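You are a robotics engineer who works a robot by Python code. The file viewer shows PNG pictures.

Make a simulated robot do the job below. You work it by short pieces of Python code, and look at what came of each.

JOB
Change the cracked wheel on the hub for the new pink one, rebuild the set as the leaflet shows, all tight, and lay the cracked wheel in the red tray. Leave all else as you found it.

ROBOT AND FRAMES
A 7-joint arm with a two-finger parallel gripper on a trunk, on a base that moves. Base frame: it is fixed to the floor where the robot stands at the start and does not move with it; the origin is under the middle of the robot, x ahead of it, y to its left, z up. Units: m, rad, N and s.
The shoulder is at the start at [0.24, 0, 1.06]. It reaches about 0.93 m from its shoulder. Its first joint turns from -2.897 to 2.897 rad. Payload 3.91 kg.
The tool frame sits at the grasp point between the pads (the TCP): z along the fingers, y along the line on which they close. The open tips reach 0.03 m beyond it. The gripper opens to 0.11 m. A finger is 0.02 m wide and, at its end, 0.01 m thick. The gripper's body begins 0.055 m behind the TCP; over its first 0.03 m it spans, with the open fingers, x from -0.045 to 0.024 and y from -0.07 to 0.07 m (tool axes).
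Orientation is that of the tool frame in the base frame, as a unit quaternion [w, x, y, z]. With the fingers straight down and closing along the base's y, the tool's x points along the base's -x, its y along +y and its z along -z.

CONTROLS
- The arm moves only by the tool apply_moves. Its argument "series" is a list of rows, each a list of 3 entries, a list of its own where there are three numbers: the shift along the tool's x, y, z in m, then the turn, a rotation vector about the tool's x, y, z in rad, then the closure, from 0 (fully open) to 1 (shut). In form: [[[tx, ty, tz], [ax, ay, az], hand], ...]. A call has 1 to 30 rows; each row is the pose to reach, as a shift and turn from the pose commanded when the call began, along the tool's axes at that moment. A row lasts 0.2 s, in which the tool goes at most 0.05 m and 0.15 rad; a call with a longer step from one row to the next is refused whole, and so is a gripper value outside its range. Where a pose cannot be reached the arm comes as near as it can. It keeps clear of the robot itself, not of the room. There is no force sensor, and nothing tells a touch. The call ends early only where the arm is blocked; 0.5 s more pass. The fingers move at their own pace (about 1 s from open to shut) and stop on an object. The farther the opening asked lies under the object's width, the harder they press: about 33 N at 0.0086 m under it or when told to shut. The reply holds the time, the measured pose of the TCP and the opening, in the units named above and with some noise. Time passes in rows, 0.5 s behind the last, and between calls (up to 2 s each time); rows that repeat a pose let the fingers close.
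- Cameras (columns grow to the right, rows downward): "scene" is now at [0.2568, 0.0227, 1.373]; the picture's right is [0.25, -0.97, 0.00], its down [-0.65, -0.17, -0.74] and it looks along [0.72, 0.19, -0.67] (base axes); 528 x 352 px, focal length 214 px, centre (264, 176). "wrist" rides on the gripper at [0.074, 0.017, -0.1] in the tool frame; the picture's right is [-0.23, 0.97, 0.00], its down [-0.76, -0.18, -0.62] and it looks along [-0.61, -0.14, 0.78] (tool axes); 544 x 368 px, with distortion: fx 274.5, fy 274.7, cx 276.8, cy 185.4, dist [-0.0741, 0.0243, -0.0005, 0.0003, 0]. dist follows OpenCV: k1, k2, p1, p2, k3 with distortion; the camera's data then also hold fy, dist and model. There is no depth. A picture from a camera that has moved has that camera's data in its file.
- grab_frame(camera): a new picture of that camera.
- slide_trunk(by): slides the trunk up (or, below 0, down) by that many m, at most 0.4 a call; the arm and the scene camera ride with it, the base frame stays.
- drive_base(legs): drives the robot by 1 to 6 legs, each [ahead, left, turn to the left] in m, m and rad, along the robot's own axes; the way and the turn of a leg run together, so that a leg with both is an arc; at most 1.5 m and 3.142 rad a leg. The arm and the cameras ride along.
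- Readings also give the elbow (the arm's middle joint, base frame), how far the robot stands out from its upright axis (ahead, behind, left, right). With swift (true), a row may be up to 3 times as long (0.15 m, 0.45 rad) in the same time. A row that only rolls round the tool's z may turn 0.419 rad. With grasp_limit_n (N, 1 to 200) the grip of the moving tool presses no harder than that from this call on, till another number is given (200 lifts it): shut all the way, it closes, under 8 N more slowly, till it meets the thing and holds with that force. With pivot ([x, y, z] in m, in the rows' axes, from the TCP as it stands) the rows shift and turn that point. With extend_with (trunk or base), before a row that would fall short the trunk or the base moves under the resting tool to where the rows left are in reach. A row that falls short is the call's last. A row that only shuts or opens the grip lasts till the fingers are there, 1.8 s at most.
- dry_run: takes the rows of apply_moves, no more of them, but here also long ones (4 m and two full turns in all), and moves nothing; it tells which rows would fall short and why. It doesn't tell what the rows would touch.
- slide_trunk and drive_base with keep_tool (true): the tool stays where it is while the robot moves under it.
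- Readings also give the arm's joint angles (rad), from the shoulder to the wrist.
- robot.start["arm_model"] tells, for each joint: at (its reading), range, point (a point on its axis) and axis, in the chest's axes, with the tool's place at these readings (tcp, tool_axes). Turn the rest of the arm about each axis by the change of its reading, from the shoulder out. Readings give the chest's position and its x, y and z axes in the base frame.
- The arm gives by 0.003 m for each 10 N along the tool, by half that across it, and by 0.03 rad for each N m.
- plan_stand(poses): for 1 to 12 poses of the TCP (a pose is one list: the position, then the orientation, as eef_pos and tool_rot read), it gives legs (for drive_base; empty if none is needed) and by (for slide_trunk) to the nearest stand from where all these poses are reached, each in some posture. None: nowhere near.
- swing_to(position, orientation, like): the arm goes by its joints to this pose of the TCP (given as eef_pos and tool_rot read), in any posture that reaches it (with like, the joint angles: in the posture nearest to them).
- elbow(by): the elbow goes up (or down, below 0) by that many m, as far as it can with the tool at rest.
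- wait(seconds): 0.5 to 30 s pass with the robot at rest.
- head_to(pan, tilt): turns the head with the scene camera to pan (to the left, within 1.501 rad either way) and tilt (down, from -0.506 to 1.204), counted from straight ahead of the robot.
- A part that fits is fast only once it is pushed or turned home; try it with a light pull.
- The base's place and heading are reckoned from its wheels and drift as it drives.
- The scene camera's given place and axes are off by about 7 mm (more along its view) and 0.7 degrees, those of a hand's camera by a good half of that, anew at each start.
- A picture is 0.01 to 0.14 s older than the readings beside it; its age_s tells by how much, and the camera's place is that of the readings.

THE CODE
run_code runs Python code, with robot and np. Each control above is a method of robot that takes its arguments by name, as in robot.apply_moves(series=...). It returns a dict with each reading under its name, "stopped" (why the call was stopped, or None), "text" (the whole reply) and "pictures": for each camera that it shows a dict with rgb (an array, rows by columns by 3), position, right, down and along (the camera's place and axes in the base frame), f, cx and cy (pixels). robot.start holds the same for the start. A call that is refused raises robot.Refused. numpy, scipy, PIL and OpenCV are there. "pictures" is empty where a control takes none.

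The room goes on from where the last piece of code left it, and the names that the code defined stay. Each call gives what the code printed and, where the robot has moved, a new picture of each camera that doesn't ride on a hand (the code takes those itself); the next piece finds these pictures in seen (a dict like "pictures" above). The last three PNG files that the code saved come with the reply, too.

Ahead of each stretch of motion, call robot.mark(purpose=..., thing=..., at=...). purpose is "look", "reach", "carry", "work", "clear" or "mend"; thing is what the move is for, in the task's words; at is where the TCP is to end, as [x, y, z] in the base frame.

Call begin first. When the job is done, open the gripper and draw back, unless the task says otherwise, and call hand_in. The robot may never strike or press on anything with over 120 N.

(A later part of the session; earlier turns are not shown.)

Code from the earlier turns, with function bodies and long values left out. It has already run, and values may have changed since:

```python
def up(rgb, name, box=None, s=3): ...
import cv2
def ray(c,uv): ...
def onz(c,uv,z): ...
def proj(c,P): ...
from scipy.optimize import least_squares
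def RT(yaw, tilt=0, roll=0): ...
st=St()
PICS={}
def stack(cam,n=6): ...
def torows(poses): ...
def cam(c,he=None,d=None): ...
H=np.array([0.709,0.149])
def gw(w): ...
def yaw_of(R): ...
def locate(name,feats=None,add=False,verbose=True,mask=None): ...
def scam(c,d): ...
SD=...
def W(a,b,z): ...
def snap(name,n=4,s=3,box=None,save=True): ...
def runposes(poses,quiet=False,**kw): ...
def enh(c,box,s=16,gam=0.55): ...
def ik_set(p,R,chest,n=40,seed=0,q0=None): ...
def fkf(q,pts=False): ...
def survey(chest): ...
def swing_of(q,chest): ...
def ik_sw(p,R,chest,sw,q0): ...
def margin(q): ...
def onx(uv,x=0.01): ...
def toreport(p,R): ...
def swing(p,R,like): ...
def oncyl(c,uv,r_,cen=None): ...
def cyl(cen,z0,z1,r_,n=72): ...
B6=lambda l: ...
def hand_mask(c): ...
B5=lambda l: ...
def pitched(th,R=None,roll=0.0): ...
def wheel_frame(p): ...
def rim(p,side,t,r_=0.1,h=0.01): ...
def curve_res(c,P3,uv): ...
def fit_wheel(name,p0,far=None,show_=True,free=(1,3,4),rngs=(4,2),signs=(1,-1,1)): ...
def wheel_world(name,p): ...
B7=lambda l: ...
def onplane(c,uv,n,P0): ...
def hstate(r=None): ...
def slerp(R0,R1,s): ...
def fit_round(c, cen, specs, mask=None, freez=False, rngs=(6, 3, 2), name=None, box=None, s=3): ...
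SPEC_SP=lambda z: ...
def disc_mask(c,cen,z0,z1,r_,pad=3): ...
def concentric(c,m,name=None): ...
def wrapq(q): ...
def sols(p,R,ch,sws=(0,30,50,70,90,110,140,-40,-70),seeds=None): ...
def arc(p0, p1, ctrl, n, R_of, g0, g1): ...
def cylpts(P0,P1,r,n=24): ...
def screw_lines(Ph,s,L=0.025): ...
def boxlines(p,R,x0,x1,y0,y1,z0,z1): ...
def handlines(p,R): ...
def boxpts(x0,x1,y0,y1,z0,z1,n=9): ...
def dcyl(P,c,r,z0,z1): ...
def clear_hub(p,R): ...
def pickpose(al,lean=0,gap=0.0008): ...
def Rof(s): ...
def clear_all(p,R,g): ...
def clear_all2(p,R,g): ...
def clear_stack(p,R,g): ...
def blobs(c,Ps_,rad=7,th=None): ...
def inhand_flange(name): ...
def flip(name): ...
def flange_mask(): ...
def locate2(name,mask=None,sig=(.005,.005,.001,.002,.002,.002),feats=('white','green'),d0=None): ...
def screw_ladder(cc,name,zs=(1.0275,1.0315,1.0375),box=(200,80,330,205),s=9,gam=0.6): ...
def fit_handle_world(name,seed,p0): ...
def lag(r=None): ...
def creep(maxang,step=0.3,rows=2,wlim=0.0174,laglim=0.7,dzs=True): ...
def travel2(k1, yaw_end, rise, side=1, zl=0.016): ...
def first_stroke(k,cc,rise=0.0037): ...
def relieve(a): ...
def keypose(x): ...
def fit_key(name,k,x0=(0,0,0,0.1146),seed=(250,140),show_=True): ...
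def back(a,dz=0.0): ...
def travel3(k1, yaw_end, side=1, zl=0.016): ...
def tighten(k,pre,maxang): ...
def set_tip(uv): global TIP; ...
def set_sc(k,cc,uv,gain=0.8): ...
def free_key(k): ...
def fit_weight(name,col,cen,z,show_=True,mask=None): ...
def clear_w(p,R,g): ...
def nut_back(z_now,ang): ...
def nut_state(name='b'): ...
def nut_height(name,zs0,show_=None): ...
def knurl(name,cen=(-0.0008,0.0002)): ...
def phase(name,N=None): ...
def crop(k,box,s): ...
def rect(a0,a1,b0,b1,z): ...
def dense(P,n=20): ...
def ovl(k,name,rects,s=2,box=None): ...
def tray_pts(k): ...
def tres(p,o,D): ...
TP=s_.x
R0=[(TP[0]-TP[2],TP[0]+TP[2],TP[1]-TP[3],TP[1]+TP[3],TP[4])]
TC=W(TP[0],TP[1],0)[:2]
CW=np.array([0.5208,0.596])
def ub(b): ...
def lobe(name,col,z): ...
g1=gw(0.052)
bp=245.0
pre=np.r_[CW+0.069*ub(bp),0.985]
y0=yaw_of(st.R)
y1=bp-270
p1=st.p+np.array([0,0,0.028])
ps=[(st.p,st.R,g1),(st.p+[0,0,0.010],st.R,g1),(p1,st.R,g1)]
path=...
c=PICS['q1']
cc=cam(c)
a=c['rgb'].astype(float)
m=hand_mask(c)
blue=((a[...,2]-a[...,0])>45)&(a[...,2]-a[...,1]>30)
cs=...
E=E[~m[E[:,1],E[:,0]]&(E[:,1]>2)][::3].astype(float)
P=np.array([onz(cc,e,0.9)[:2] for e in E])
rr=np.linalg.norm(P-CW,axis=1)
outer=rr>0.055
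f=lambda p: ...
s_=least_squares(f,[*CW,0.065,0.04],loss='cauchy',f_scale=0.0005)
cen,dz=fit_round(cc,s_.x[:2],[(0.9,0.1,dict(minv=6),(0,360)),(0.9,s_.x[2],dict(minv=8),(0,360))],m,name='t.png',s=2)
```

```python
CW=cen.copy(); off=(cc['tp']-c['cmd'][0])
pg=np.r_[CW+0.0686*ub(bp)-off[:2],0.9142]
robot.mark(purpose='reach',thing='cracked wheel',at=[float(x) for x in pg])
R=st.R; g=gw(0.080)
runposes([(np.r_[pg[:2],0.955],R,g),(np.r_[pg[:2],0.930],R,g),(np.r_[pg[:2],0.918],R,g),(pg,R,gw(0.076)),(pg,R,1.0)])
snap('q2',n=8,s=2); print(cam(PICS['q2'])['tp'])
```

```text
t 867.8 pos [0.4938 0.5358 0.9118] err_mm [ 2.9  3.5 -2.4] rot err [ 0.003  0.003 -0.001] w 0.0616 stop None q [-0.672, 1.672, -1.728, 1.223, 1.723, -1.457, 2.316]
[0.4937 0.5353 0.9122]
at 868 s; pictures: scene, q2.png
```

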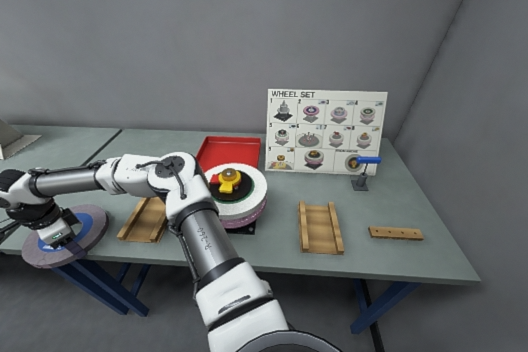

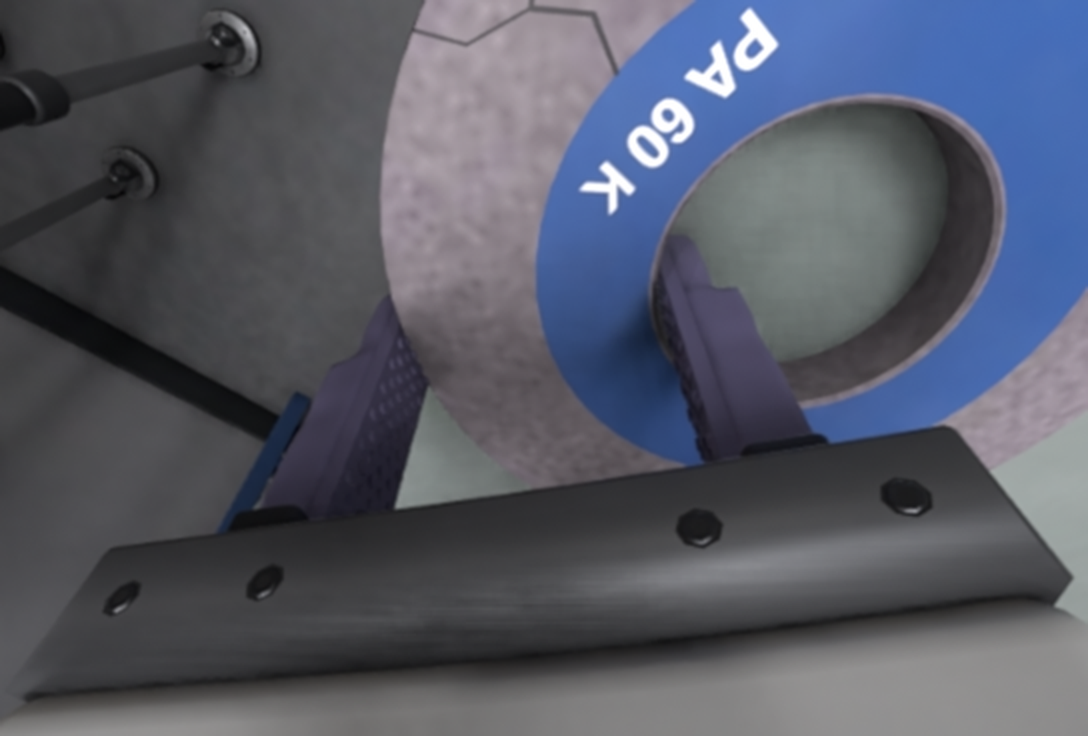

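```python
bt=235.35; pt=np.r_[TC+0.0686*ub(bt),0.918]
robot.mark(purpose='carry',thing='cracked wheel',at=[float(x) for x in pt])
runposes([(pg+[0,0,dz_],R,1.0) for dz_ in (0.004,0.011,0.020,0.030)])
snap('q3',n=8,s=2)
def wheel_in_tool(name,p0=(0,0.0686,0.012,0,0),draw=None):
    c=PICS[name]; t=flip(name); a=c['rgb'].astype(float); m=hand_mask(c)
    blue=((a[...,2]-a[...,0])>40)&(a[...,2]-a[...,1]>26)
    n,lab,stt,_=cv2.connectedComponentsWithStats(cv2.morphologyEx(blue.astype(np.uint8),cv2.MORPH_OPEN,np.ones((3,3),np.uint8)))
    b=(lab==1+stt[1:,4].argmax()).astype(np.uint8)
    cs,_=cv2.findContours(b,cv2.RETR_LIST,cv2.CHAIN_APPROX_NONE)
    E=np.concatenate([k[:,0,:] for k in cs if len(k)>200]); E=E[~m[E[:,1],E[:,0]]&(E[:,1]>2)&(E[:,0]<541)][::3].astype(float)
    cc=cam(c); Rt=cc['tR']; o=Rt.T@(cc['position']-cc['tp']); D=np.array([Rt.T@ray(cc,e)[1] for e in E])
    def rad(p):
        nrm=np.array([p[3],p[4],1.0]); C=np.array(p[:3]); P=o+D*(((C-o)@nrm)/(D@nrm))[:,None]; return np.linalg.norm(P-C,axis=1)
    out=rad(p0)>0.053
    s_=least_squares(lambda p:(rad(p)-np.where(out,0.066,0.0404))*1000,p0,x_scale=[1e-3]*3+[1e-2]*2,loss='cauchy',f_scale=0.3); p=s_.x
    nrm=Rt@np.array([p[3],p[4],1.0]); nrm/=-np.linalg.norm(nrm); Cw=cc['tp']+Rt@p[:3]
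    print(name,'in tool',p[:3].round(4),'slopes deg',np.degrees(p[3:]).round(2),'med',np.median(np.abs(s_.fun)).round(2),'| world top centre',Cw.round(4),'normal',nrm.round(3),'tool',cc['tp'].round(4))
    return Cw,nrm,p
wheel_in_tool('q2'); wheel_in_tool('q3');
```

```text
t 869.8 pos [0.4936 0.5349 0.9447] err_mm [2.7 2.6 0.5] rot err [-0.002  0.002 -0.001] w 0.0616 stop None q [-0.668, 1.705, -1.686, 1.225, 1.74, -1.508, 2.318]
q2 in tool [-0.0011  0.0679  0.0117] slopes deg [0.22 0.58] med 0.14 | world top centre [0.5234 0.5963 0.9006] normal [ 0.003 -0.013  1.   ] tool [0.4937 0.5353 0.9122]
q3 in tool [-0.0011  0.0679  0.012 ] slopes deg [0.03 0.42] med 0.13 | world top centre [0.523  0.5953 0.9318] normal [ 0.001 -0.005  1.   ] tool [0.4933 0.5342 0.944 ]
at 870 s; pictures: scene, q3.png
```

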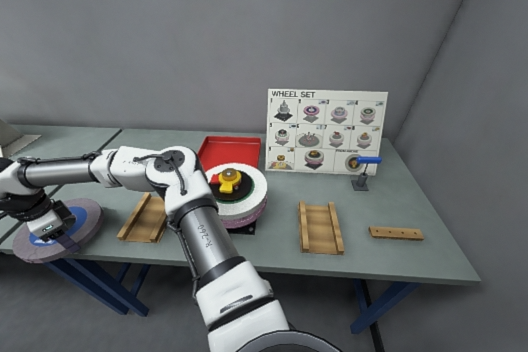

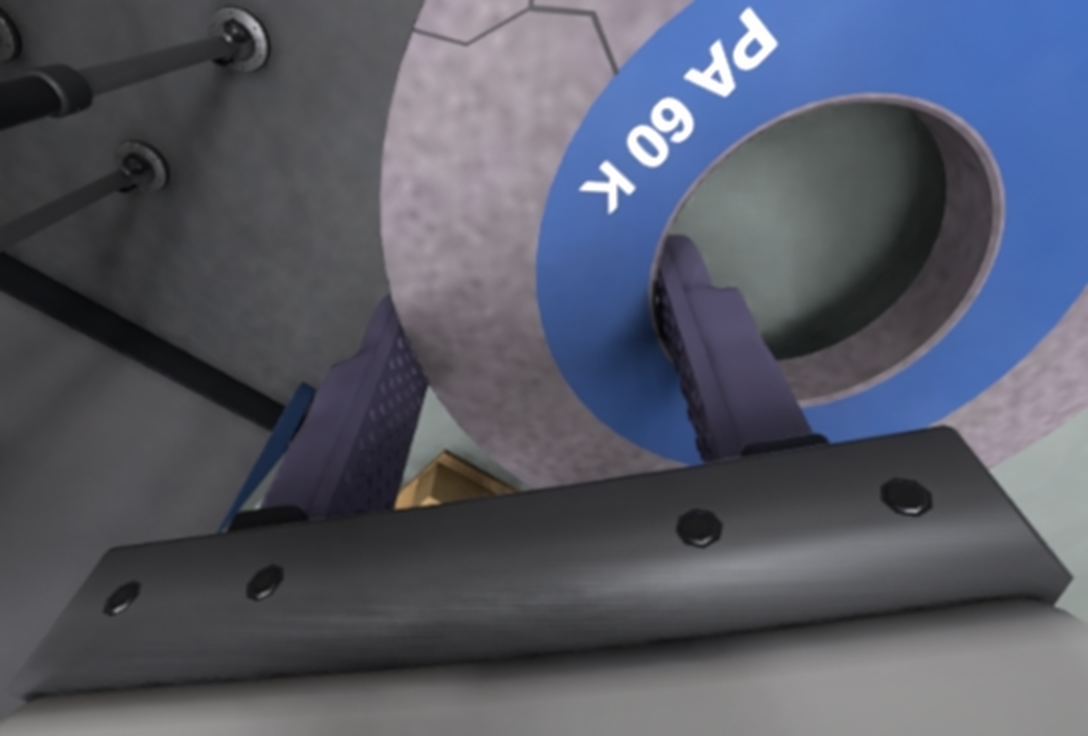

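```python
p0=st.p.copy(); y0=yaw_of(st.R); y1=bt-270
pa=np.r_[TC+0.0679*ub(bt)-[0.001,0.001],0.972]
n=17
# eased spacing along a Bezier
fine=arc(p0,pa,[p0+[0.01,0,0.05],W(0.13,0.33,1.0),pa+[-0.03,0.05,0.012]],400,lambda s:RT(y0+(y1-y0)*s),1.0,1.0)
wts=np.r_[0.35,0.7,np.ones(n-5),0.8,0.5,0.25]; ss=np.cumsum(wts)/wts.sum(); path=[fine[int(round(s*400))-1] for s in ss]
for p,R,g in path:
    wc=p+R@np.array([-0.001,0.068,0.032]); print(p.round(3),'tcp-hub %.3f wheel-hub %.3f bottom %.3f'%(np.linalg.norm(p[:2]-H),np.linalg.norm(wc[:2]-H),wc[2]))
print(max(np.linalg.norm(b[0]-a[0]) for a,b in zip(path,path[1:])))
d=robot.dry_run(series=torows(path+[(np.r_[pa[:2],0.915],path[-1][1],1.0)]))['text']; print(d)
okp=min(np.linalg.norm(p[:2]-H) for p,_,_ in path)>0.205 and 'every row' in d
if okp:
    runposes(path); snap('q4',n=8,s=2); wheel_in_tool('q4')
```

```text
[0.499 0.531 0.956] tcp-hub 0.436 wheel-hub 0.478 bottom 0.924
[0.523 0.527 0.967] tcp-hub 0.421 wheel-hub 0.465 bottom 0.935
[0.56  0.517 0.976] tcp-hub 0.397 wheel-hub 0.444 bottom 0.944
[0.597 0.504 0.982] tcp-hub 0.372 wheel-hub 0.422 bottom 0.950
[0.633 0.49  0.985] tcp-hub 0.348 wheel-hub 0.402 bottom 0.953
[0.668 0.473 0.988] tcp-hub 0.326 wheel-hub 0.382 bottom 0.956
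[0.703 0.453 0.989] tcp-hub 0.303 wheel-hub 0.363 bottom 0.957
[0.736 0.433 0.989] tcp-hub 0.284 wheel-hub 0.346 bottom 0.957
[0.769 0.409 0.989] tcp-hub 0.266 wheel-hub 0.331 bottom 0.957
[0.799 0.385 0.988] tcp-hub 0.251 wheel-hub 0.318 bottom 0.956
[0.828 0.359 0.987] tcp-hub 0.239 wheel-hub 0.307 bottom 0.955
[0.856 0.33  0.985] tcp-hub 0.231 wheel-hub 0.299 bottom 0.953
[0.881 0.301 0.983] tcp-hub 0.227 wheel-hub 0.294 bottom 0.951
[0.906 0.269 0.979] tcp-hub 0.228 wheel-hub 0.291 bottom 0.947
[0.922 0.244 0.976] tcp-hub 0.231 wheel-hub 0.292 bottom 0.944
[0.933 0.227 0.974] tcp-hub 0.235 wheel-hub 0.293 bottom 0.942
[0.938 0.219 0.972] tcp-hub 0.237 wheel-hub 0.294 bottom 0.940
0.04022139526622928
every row is in reach
t 873.8 pos [0.9407 0.2204 0.9704] err_mm [ 2.7  1.6 -1.6] rot err [-0.003  0.005  0.002] w 0.0615 stop None q [-0.063, 1.77, -1.777, 0.747, 1.857, -1.583, 1.393]
q4 in tool [-0.001   0.0679  0.0121] slopes deg [0.32 0.47] med 0.13 | world top centre [0.9792 0.2754 0.9582] normal [ 0.004 -0.009  1.   ] tool [0.9399 0.2201 0.9706]
at 874 s; pictures: scene, q4.png
```

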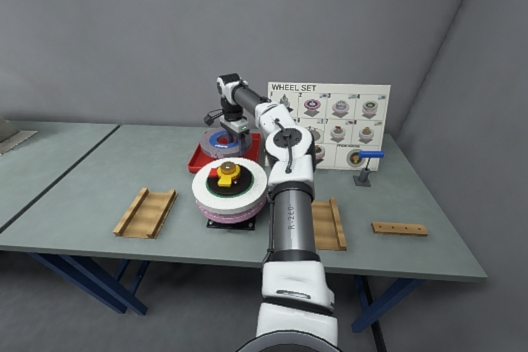

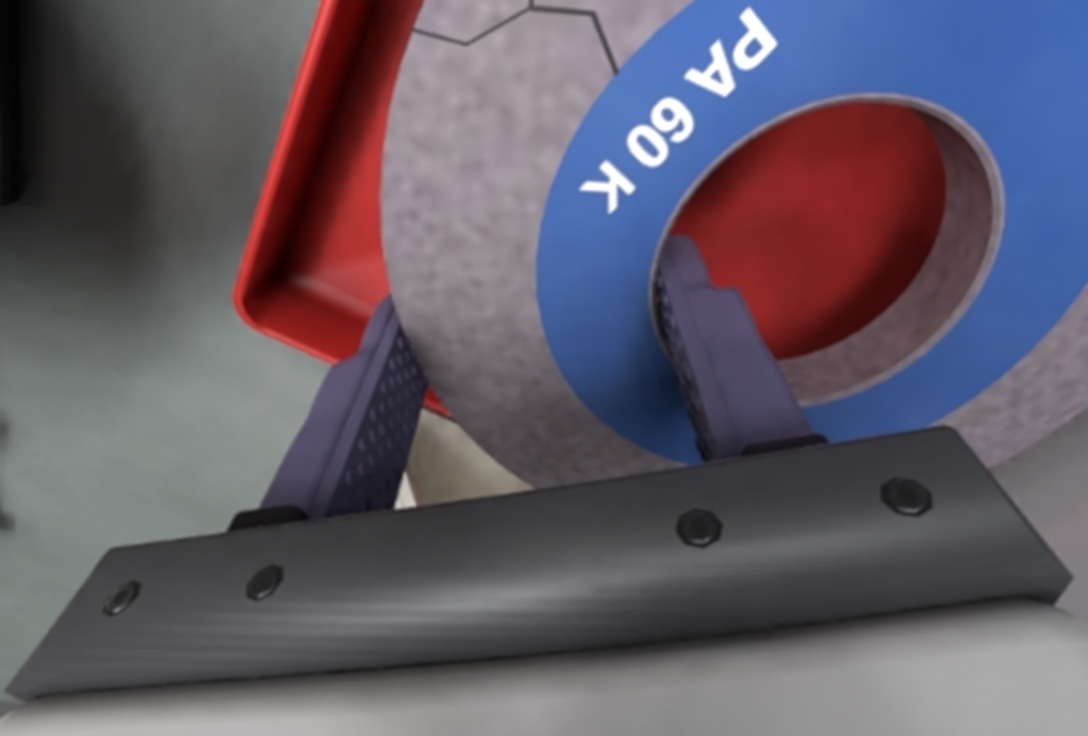

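```python
ovl('q4','a.png',R0+[(TP[0]-0.12,TP[0]+0.12,TP[1]-0.12,TP[1]+0.12,0.884)]); print(TC, st.last['elbow'], st.last['chest position'])
```

```text
[0.9776 0.2757] [0.6624, -0.0153, 1.1662] [0.2112, -0.0727, 1.0989]
at 874 s; pictures: a.png
```

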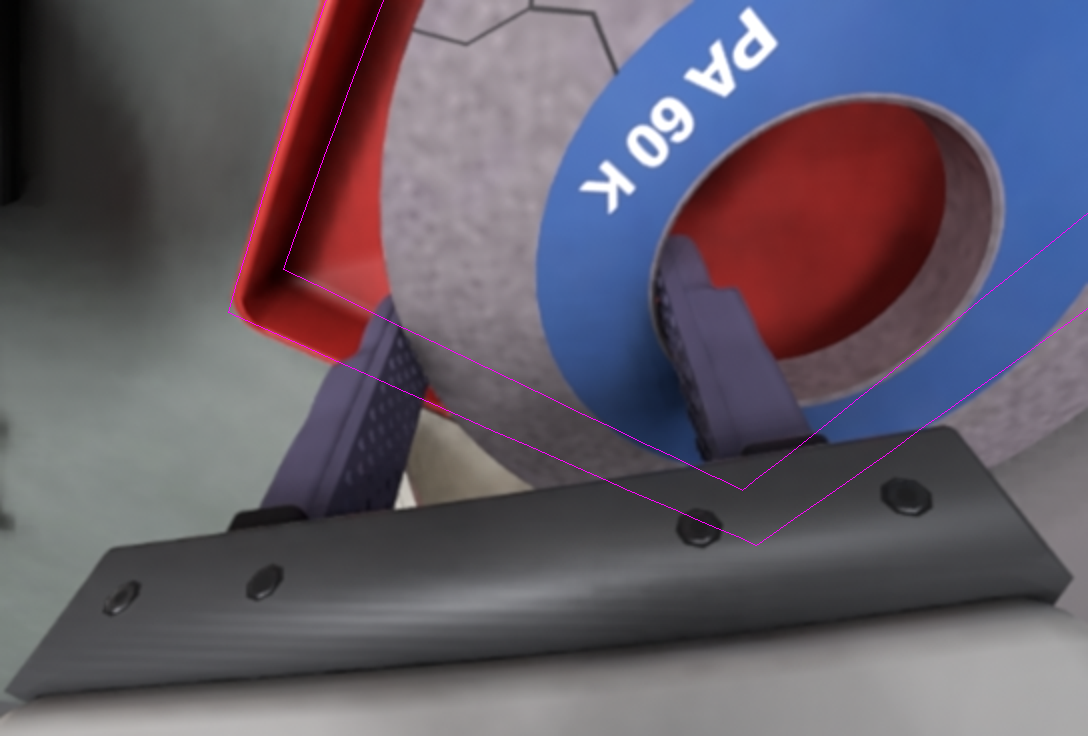

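```python
xy=st.p[:2]+[-0.001,0]; R=st.R
robot.mark(purpose='carry',thing='cracked wheel',at=[float(xy[0]),float(xy[1]),0.916])
runposes([(np.r_[xy,z_],R,1.0) for z_ in (0.960,0.944,0.931,0.923,0.918,0.9150)])
snap('q5',n=8,s=2); wheel_in_tool('q5'); print(st.last['elbow'])
```

```text
t 875.2 pos [0.9378 0.2195 0.9158] err_mm [0.8 0.7 0.8] rot err [ 0.006 -0.002  0.002] w 0.0618 stop None q [-0.035, 1.693, -1.775, 0.805, 1.803, -1.504, 1.424]
q5 in tool [-0.001   0.0679  0.0122] slopes deg [0.55 0.52] med 0.14 | world top centre [0.9776 0.2752 0.9044] normal [ 0.002 -0.019  1.   ] tool [0.9382 0.2198 0.9162]
[0.6674, -0.0259, 1.1361]
at 875 s; pictures: scene, q5.png
```

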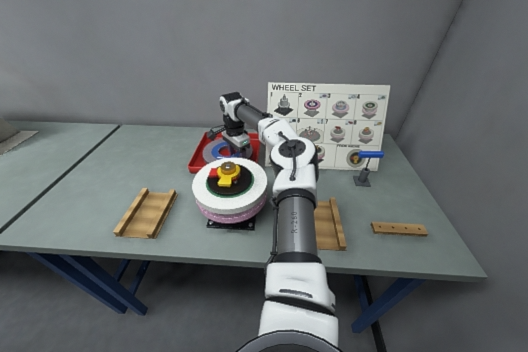

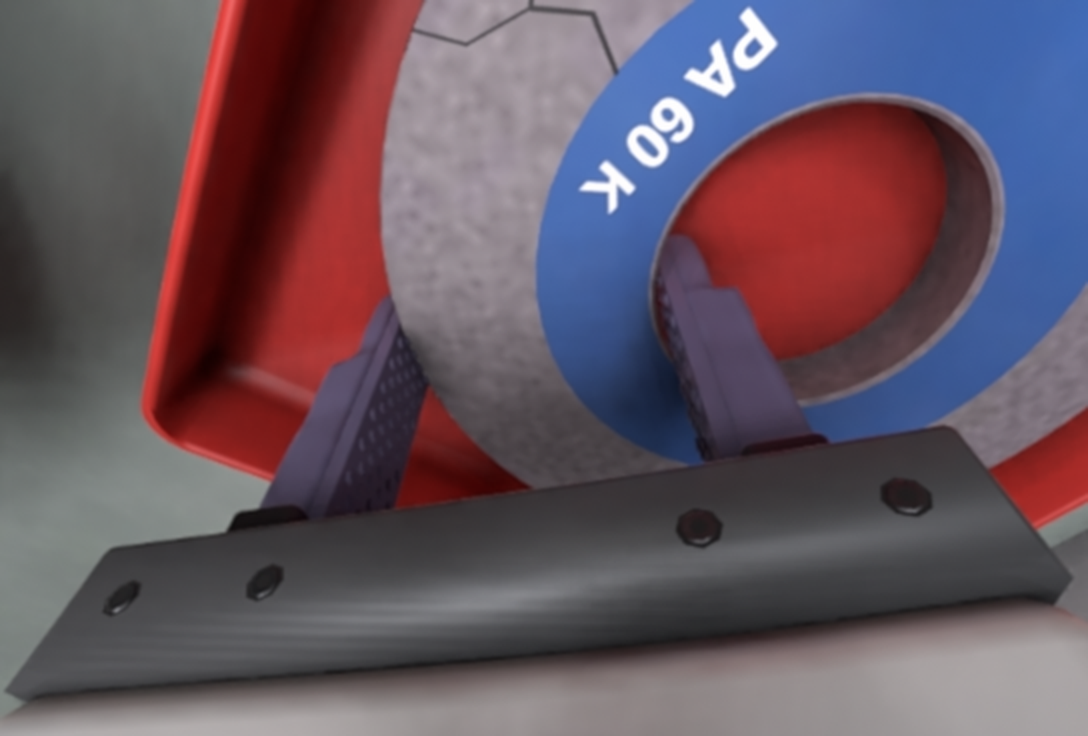

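```python
pe=np.array([0.60,-0.08,1.17]); robot.mark(purpose='clear',thing='cracked wheel',at=[float(x) for x in pe])
g=gw(0.080); p0=st.p.copy(); R=st.R; y0=yaw_of(R); p1=p0+[0,0,0.04]
ps=[(p0,R,g),(p0+[0,0,0.015],R,g),(p1,R,g)]
path=arc(p1,pe,[p1+[-0.005,0.005,0.15],np.array([0.84,0.2,1.19]),np.array([0.70,0.04,1.18])],15,lambda s:RT(y0*(1-s)),g,0.0)
for p,_,_ in path: print(p.round(3),round(np.linalg.norm(p[:2]-H),3),end=' | ')
print(max(np.linalg.norm(b[0]-a[0]) for a,b in zip(ps+path,(ps+path)[1:])))
d=robot.dry_run(series=torows(ps+path))['text']; print(d)
safe=all(p[2]>1.14 for p,_,_ in path if np.linalg.norm(p[:2]-H)<0.15)
print(safe)
if safe and 'every row' in d:
    runposes(ps+path); S10=stack('scene',10); up(S10['rgb'],'final.png',s=4,box=(100,70,440,270)); snap('q6',n=6,s=2)
```

```text
[0.933 0.219 0.993] 0.233 | [0.924 0.217 1.031] 0.224 | [0.91  0.211 1.066] 0.208 | [0.89  0.201 1.097] 0.185 | [0.865 0.185 1.122] 0.158 | [0.838 0.165 1.141] 0.128 | [0.81  0.142 1.154] 0.099 | [0.782 0.117 1.164] 0.078 | [0.755 0.091 1.17 ] 0.073 | [0.728 0.064 1.173] 0.088 | [0.701 0.036 1.175] 0.114 | [0.675 0.008 1.175] 0.147 | [ 0.65  -0.021  1.174] 0.182 | [ 0.625 -0.051  1.172] 0.218 | [ 0.6  -0.08  1.17] 0.255 | 0.03851829315957913
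every row is in reach
True
t 880.4 pos [ 0.6024 -0.0798  1.1703] err_mm [2.4 0.2 0.3] rot err [-0.002  0.004  0.002] w 0.1078 stop None q [1.241, 1.908, -0.881, 2.161, 2.269, -1.895, 1.157]
distinct 10
at 880 s; pictures: scene, final.png, q6.png
```

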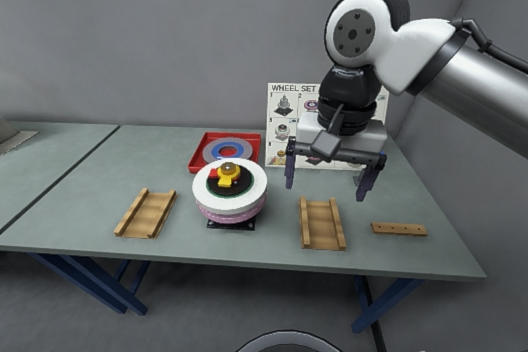

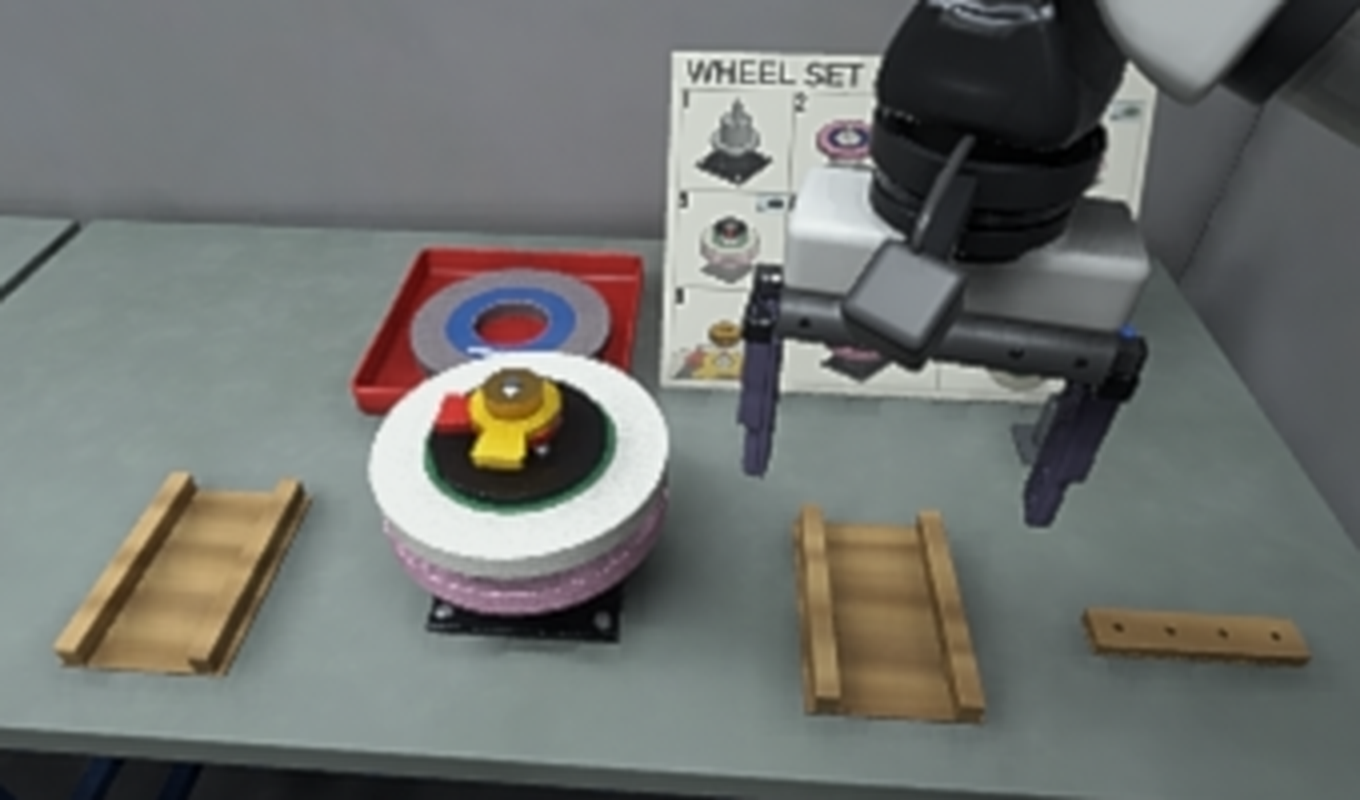

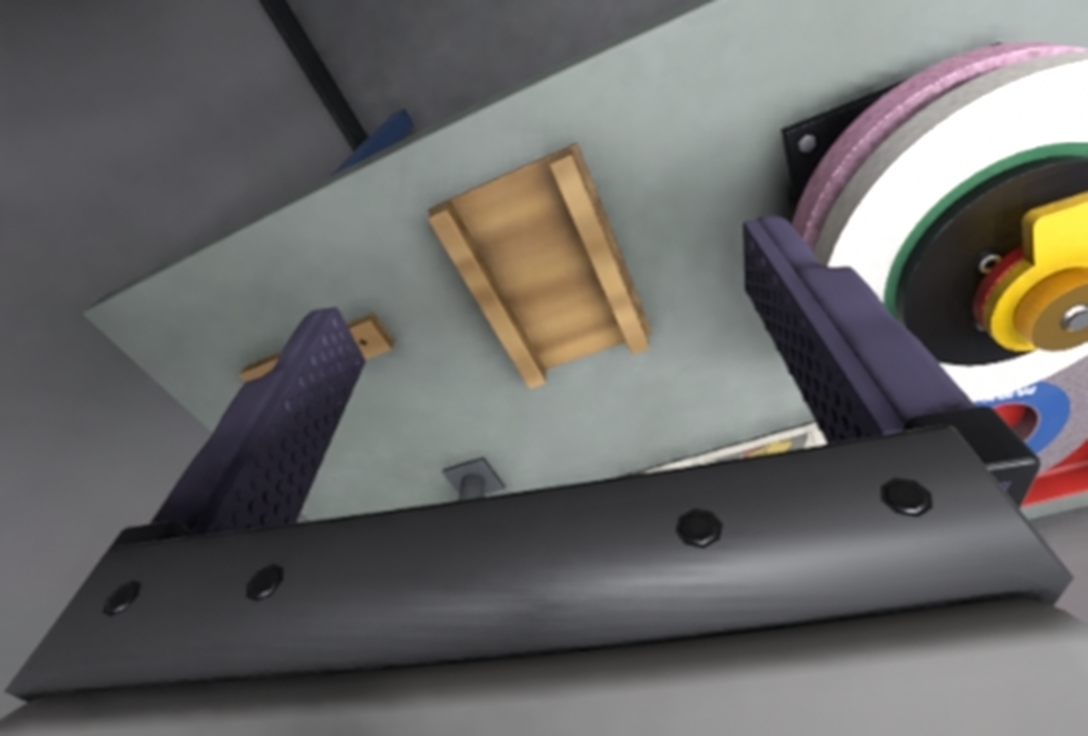

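```python
c0=robot.start['pictures']['scene']; up(c0['rgb'],'a.png',s=3)
L=PICS['leaf']; up(L['rgb'] if isinstance(L,dict) else L,'b.png',s=3)
# the first picture warped onto the present view in the bench plane
c1=scam(S10,SD); c0s=scam(c0,SD)
uu,vv=np.meshgrid(np.arange(528.),np.arange(352.)); D=np.array(c1['along'])+((uu-c1['cx'])/c1['f'])[...,None]*np.array(c1['right'])+((vv-c1['cy'])/c1['f'])[...,None]*np.array(c1['down'])
P=np.array(c1['position'])+D*((0.895-c1['position'][2])/D[...,2])[...,None]; uv=proj(c0s,P.reshape(-1,3)).reshape(352,528,2).astype(np.float32)
wp=cv2.remap(c0['rgb'],uv[...,0],uv[...,1],cv2.INTER_CUBIC)
up(((wp.astype(float)+S10['rgb'])/2).astype(np.uint8),'c.png',s=4,box=(100,70,440,270))
```

```text
at 880 s; pictures: a.png, b.png, c.png
```

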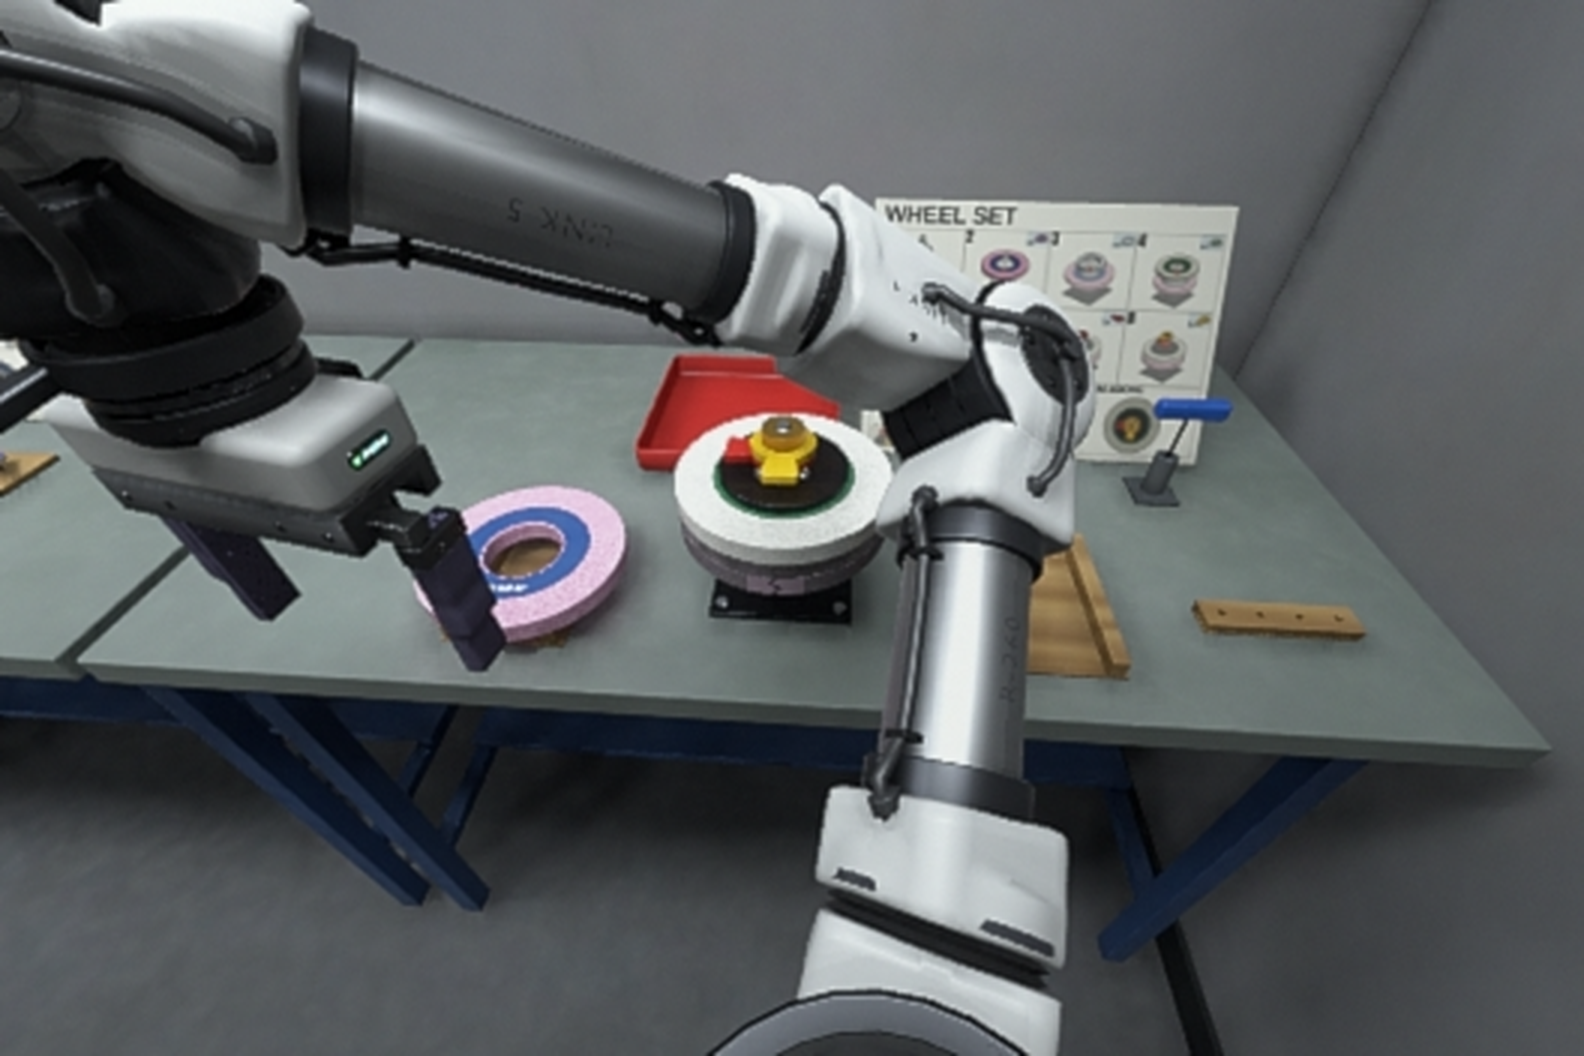

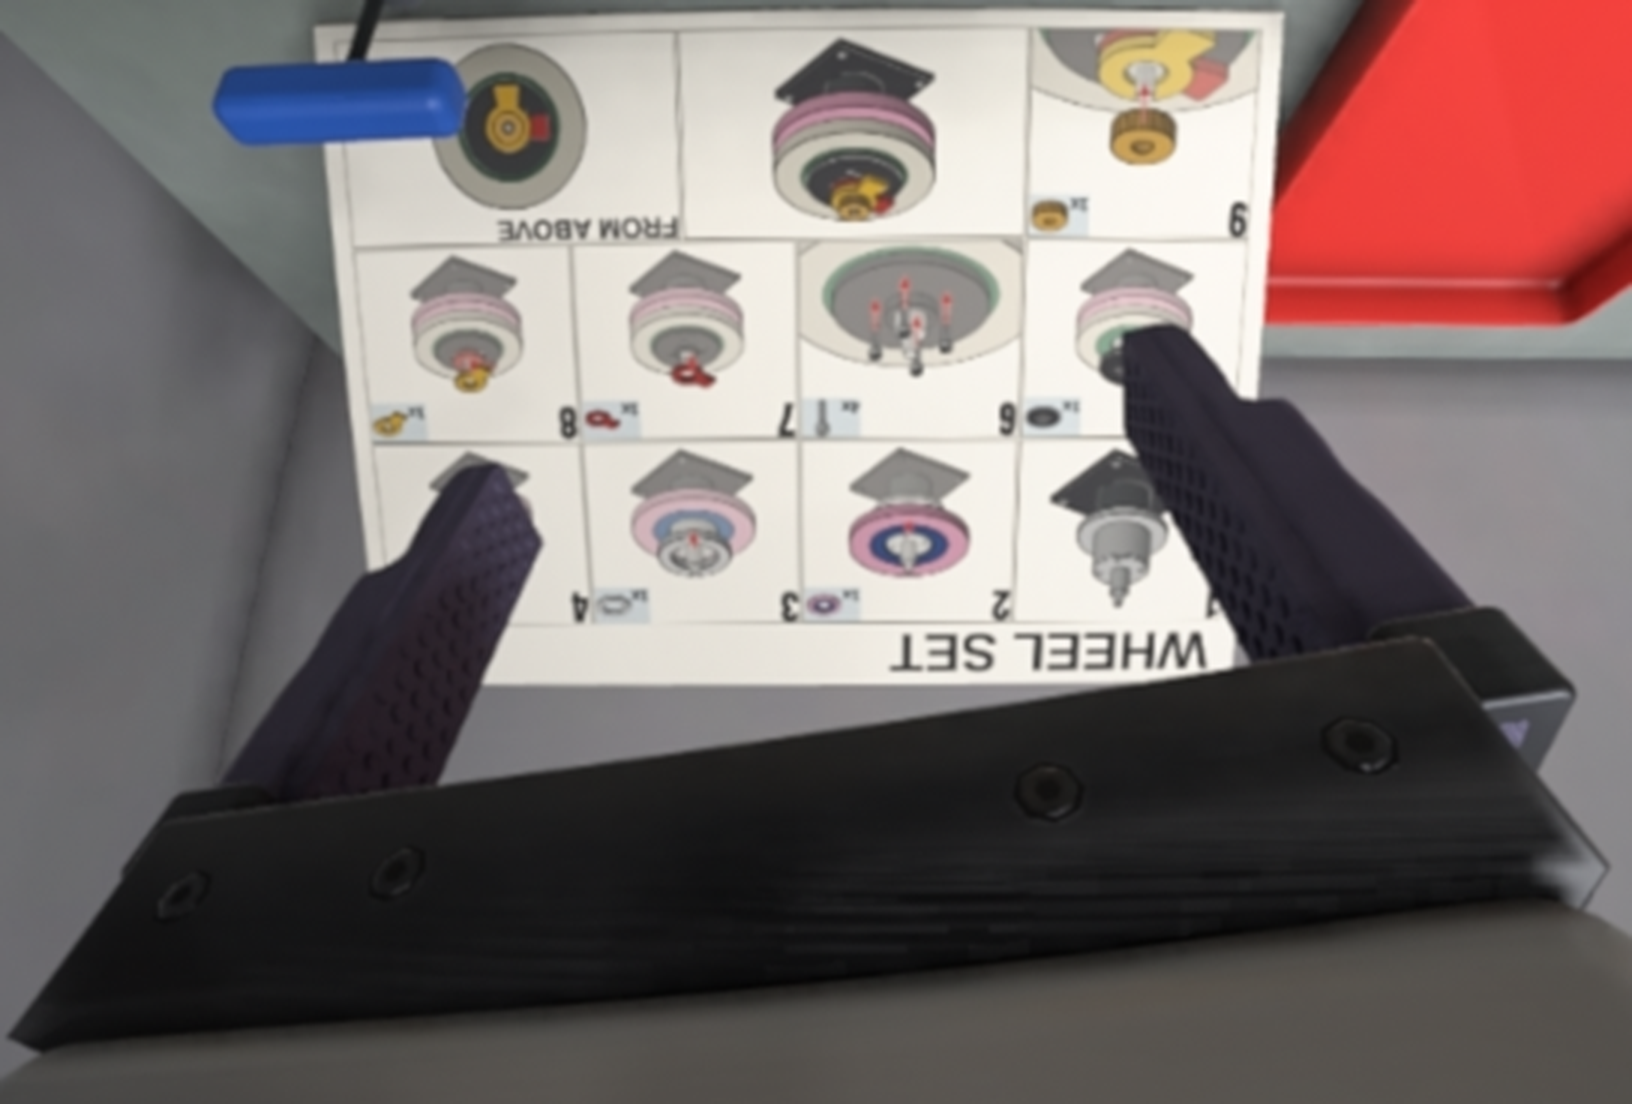

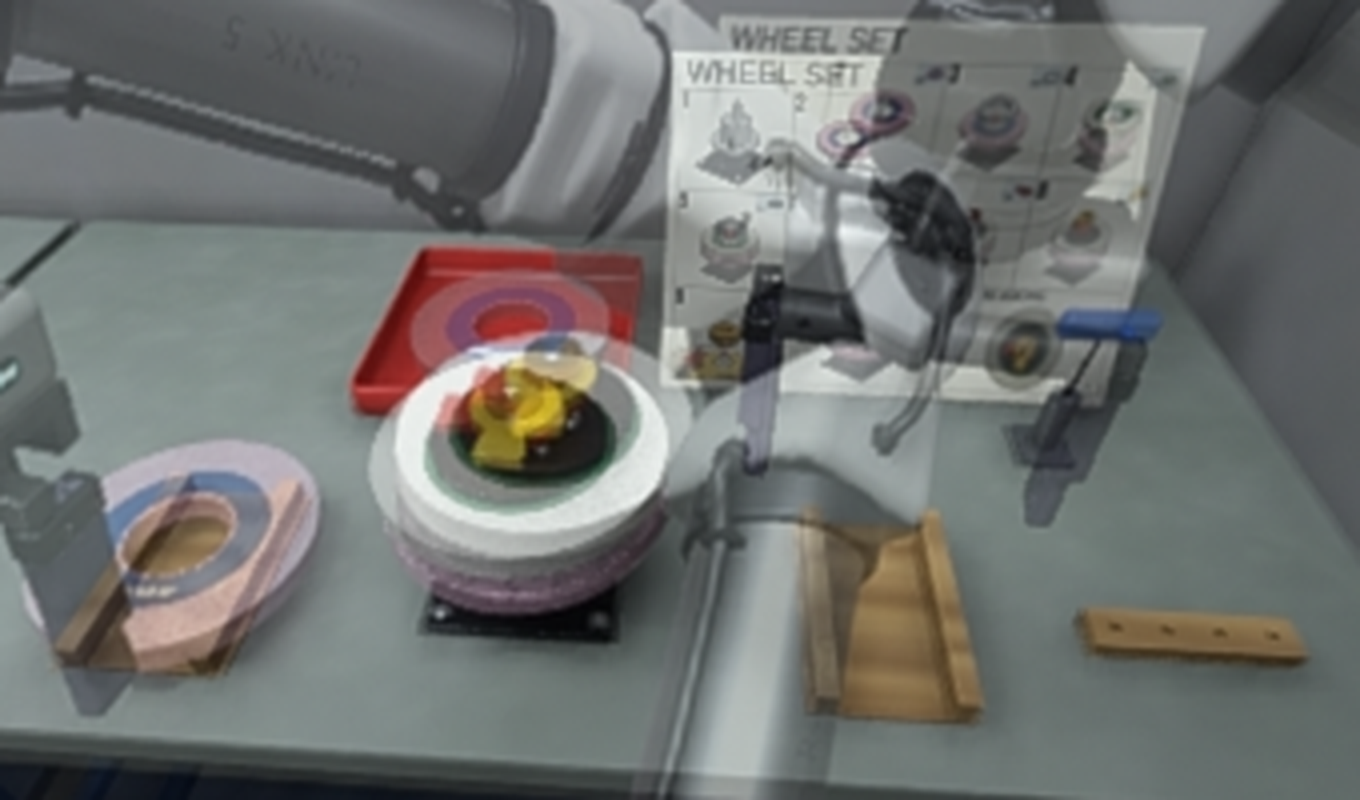

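Request:
hand_in()

```text
Handed in.
```

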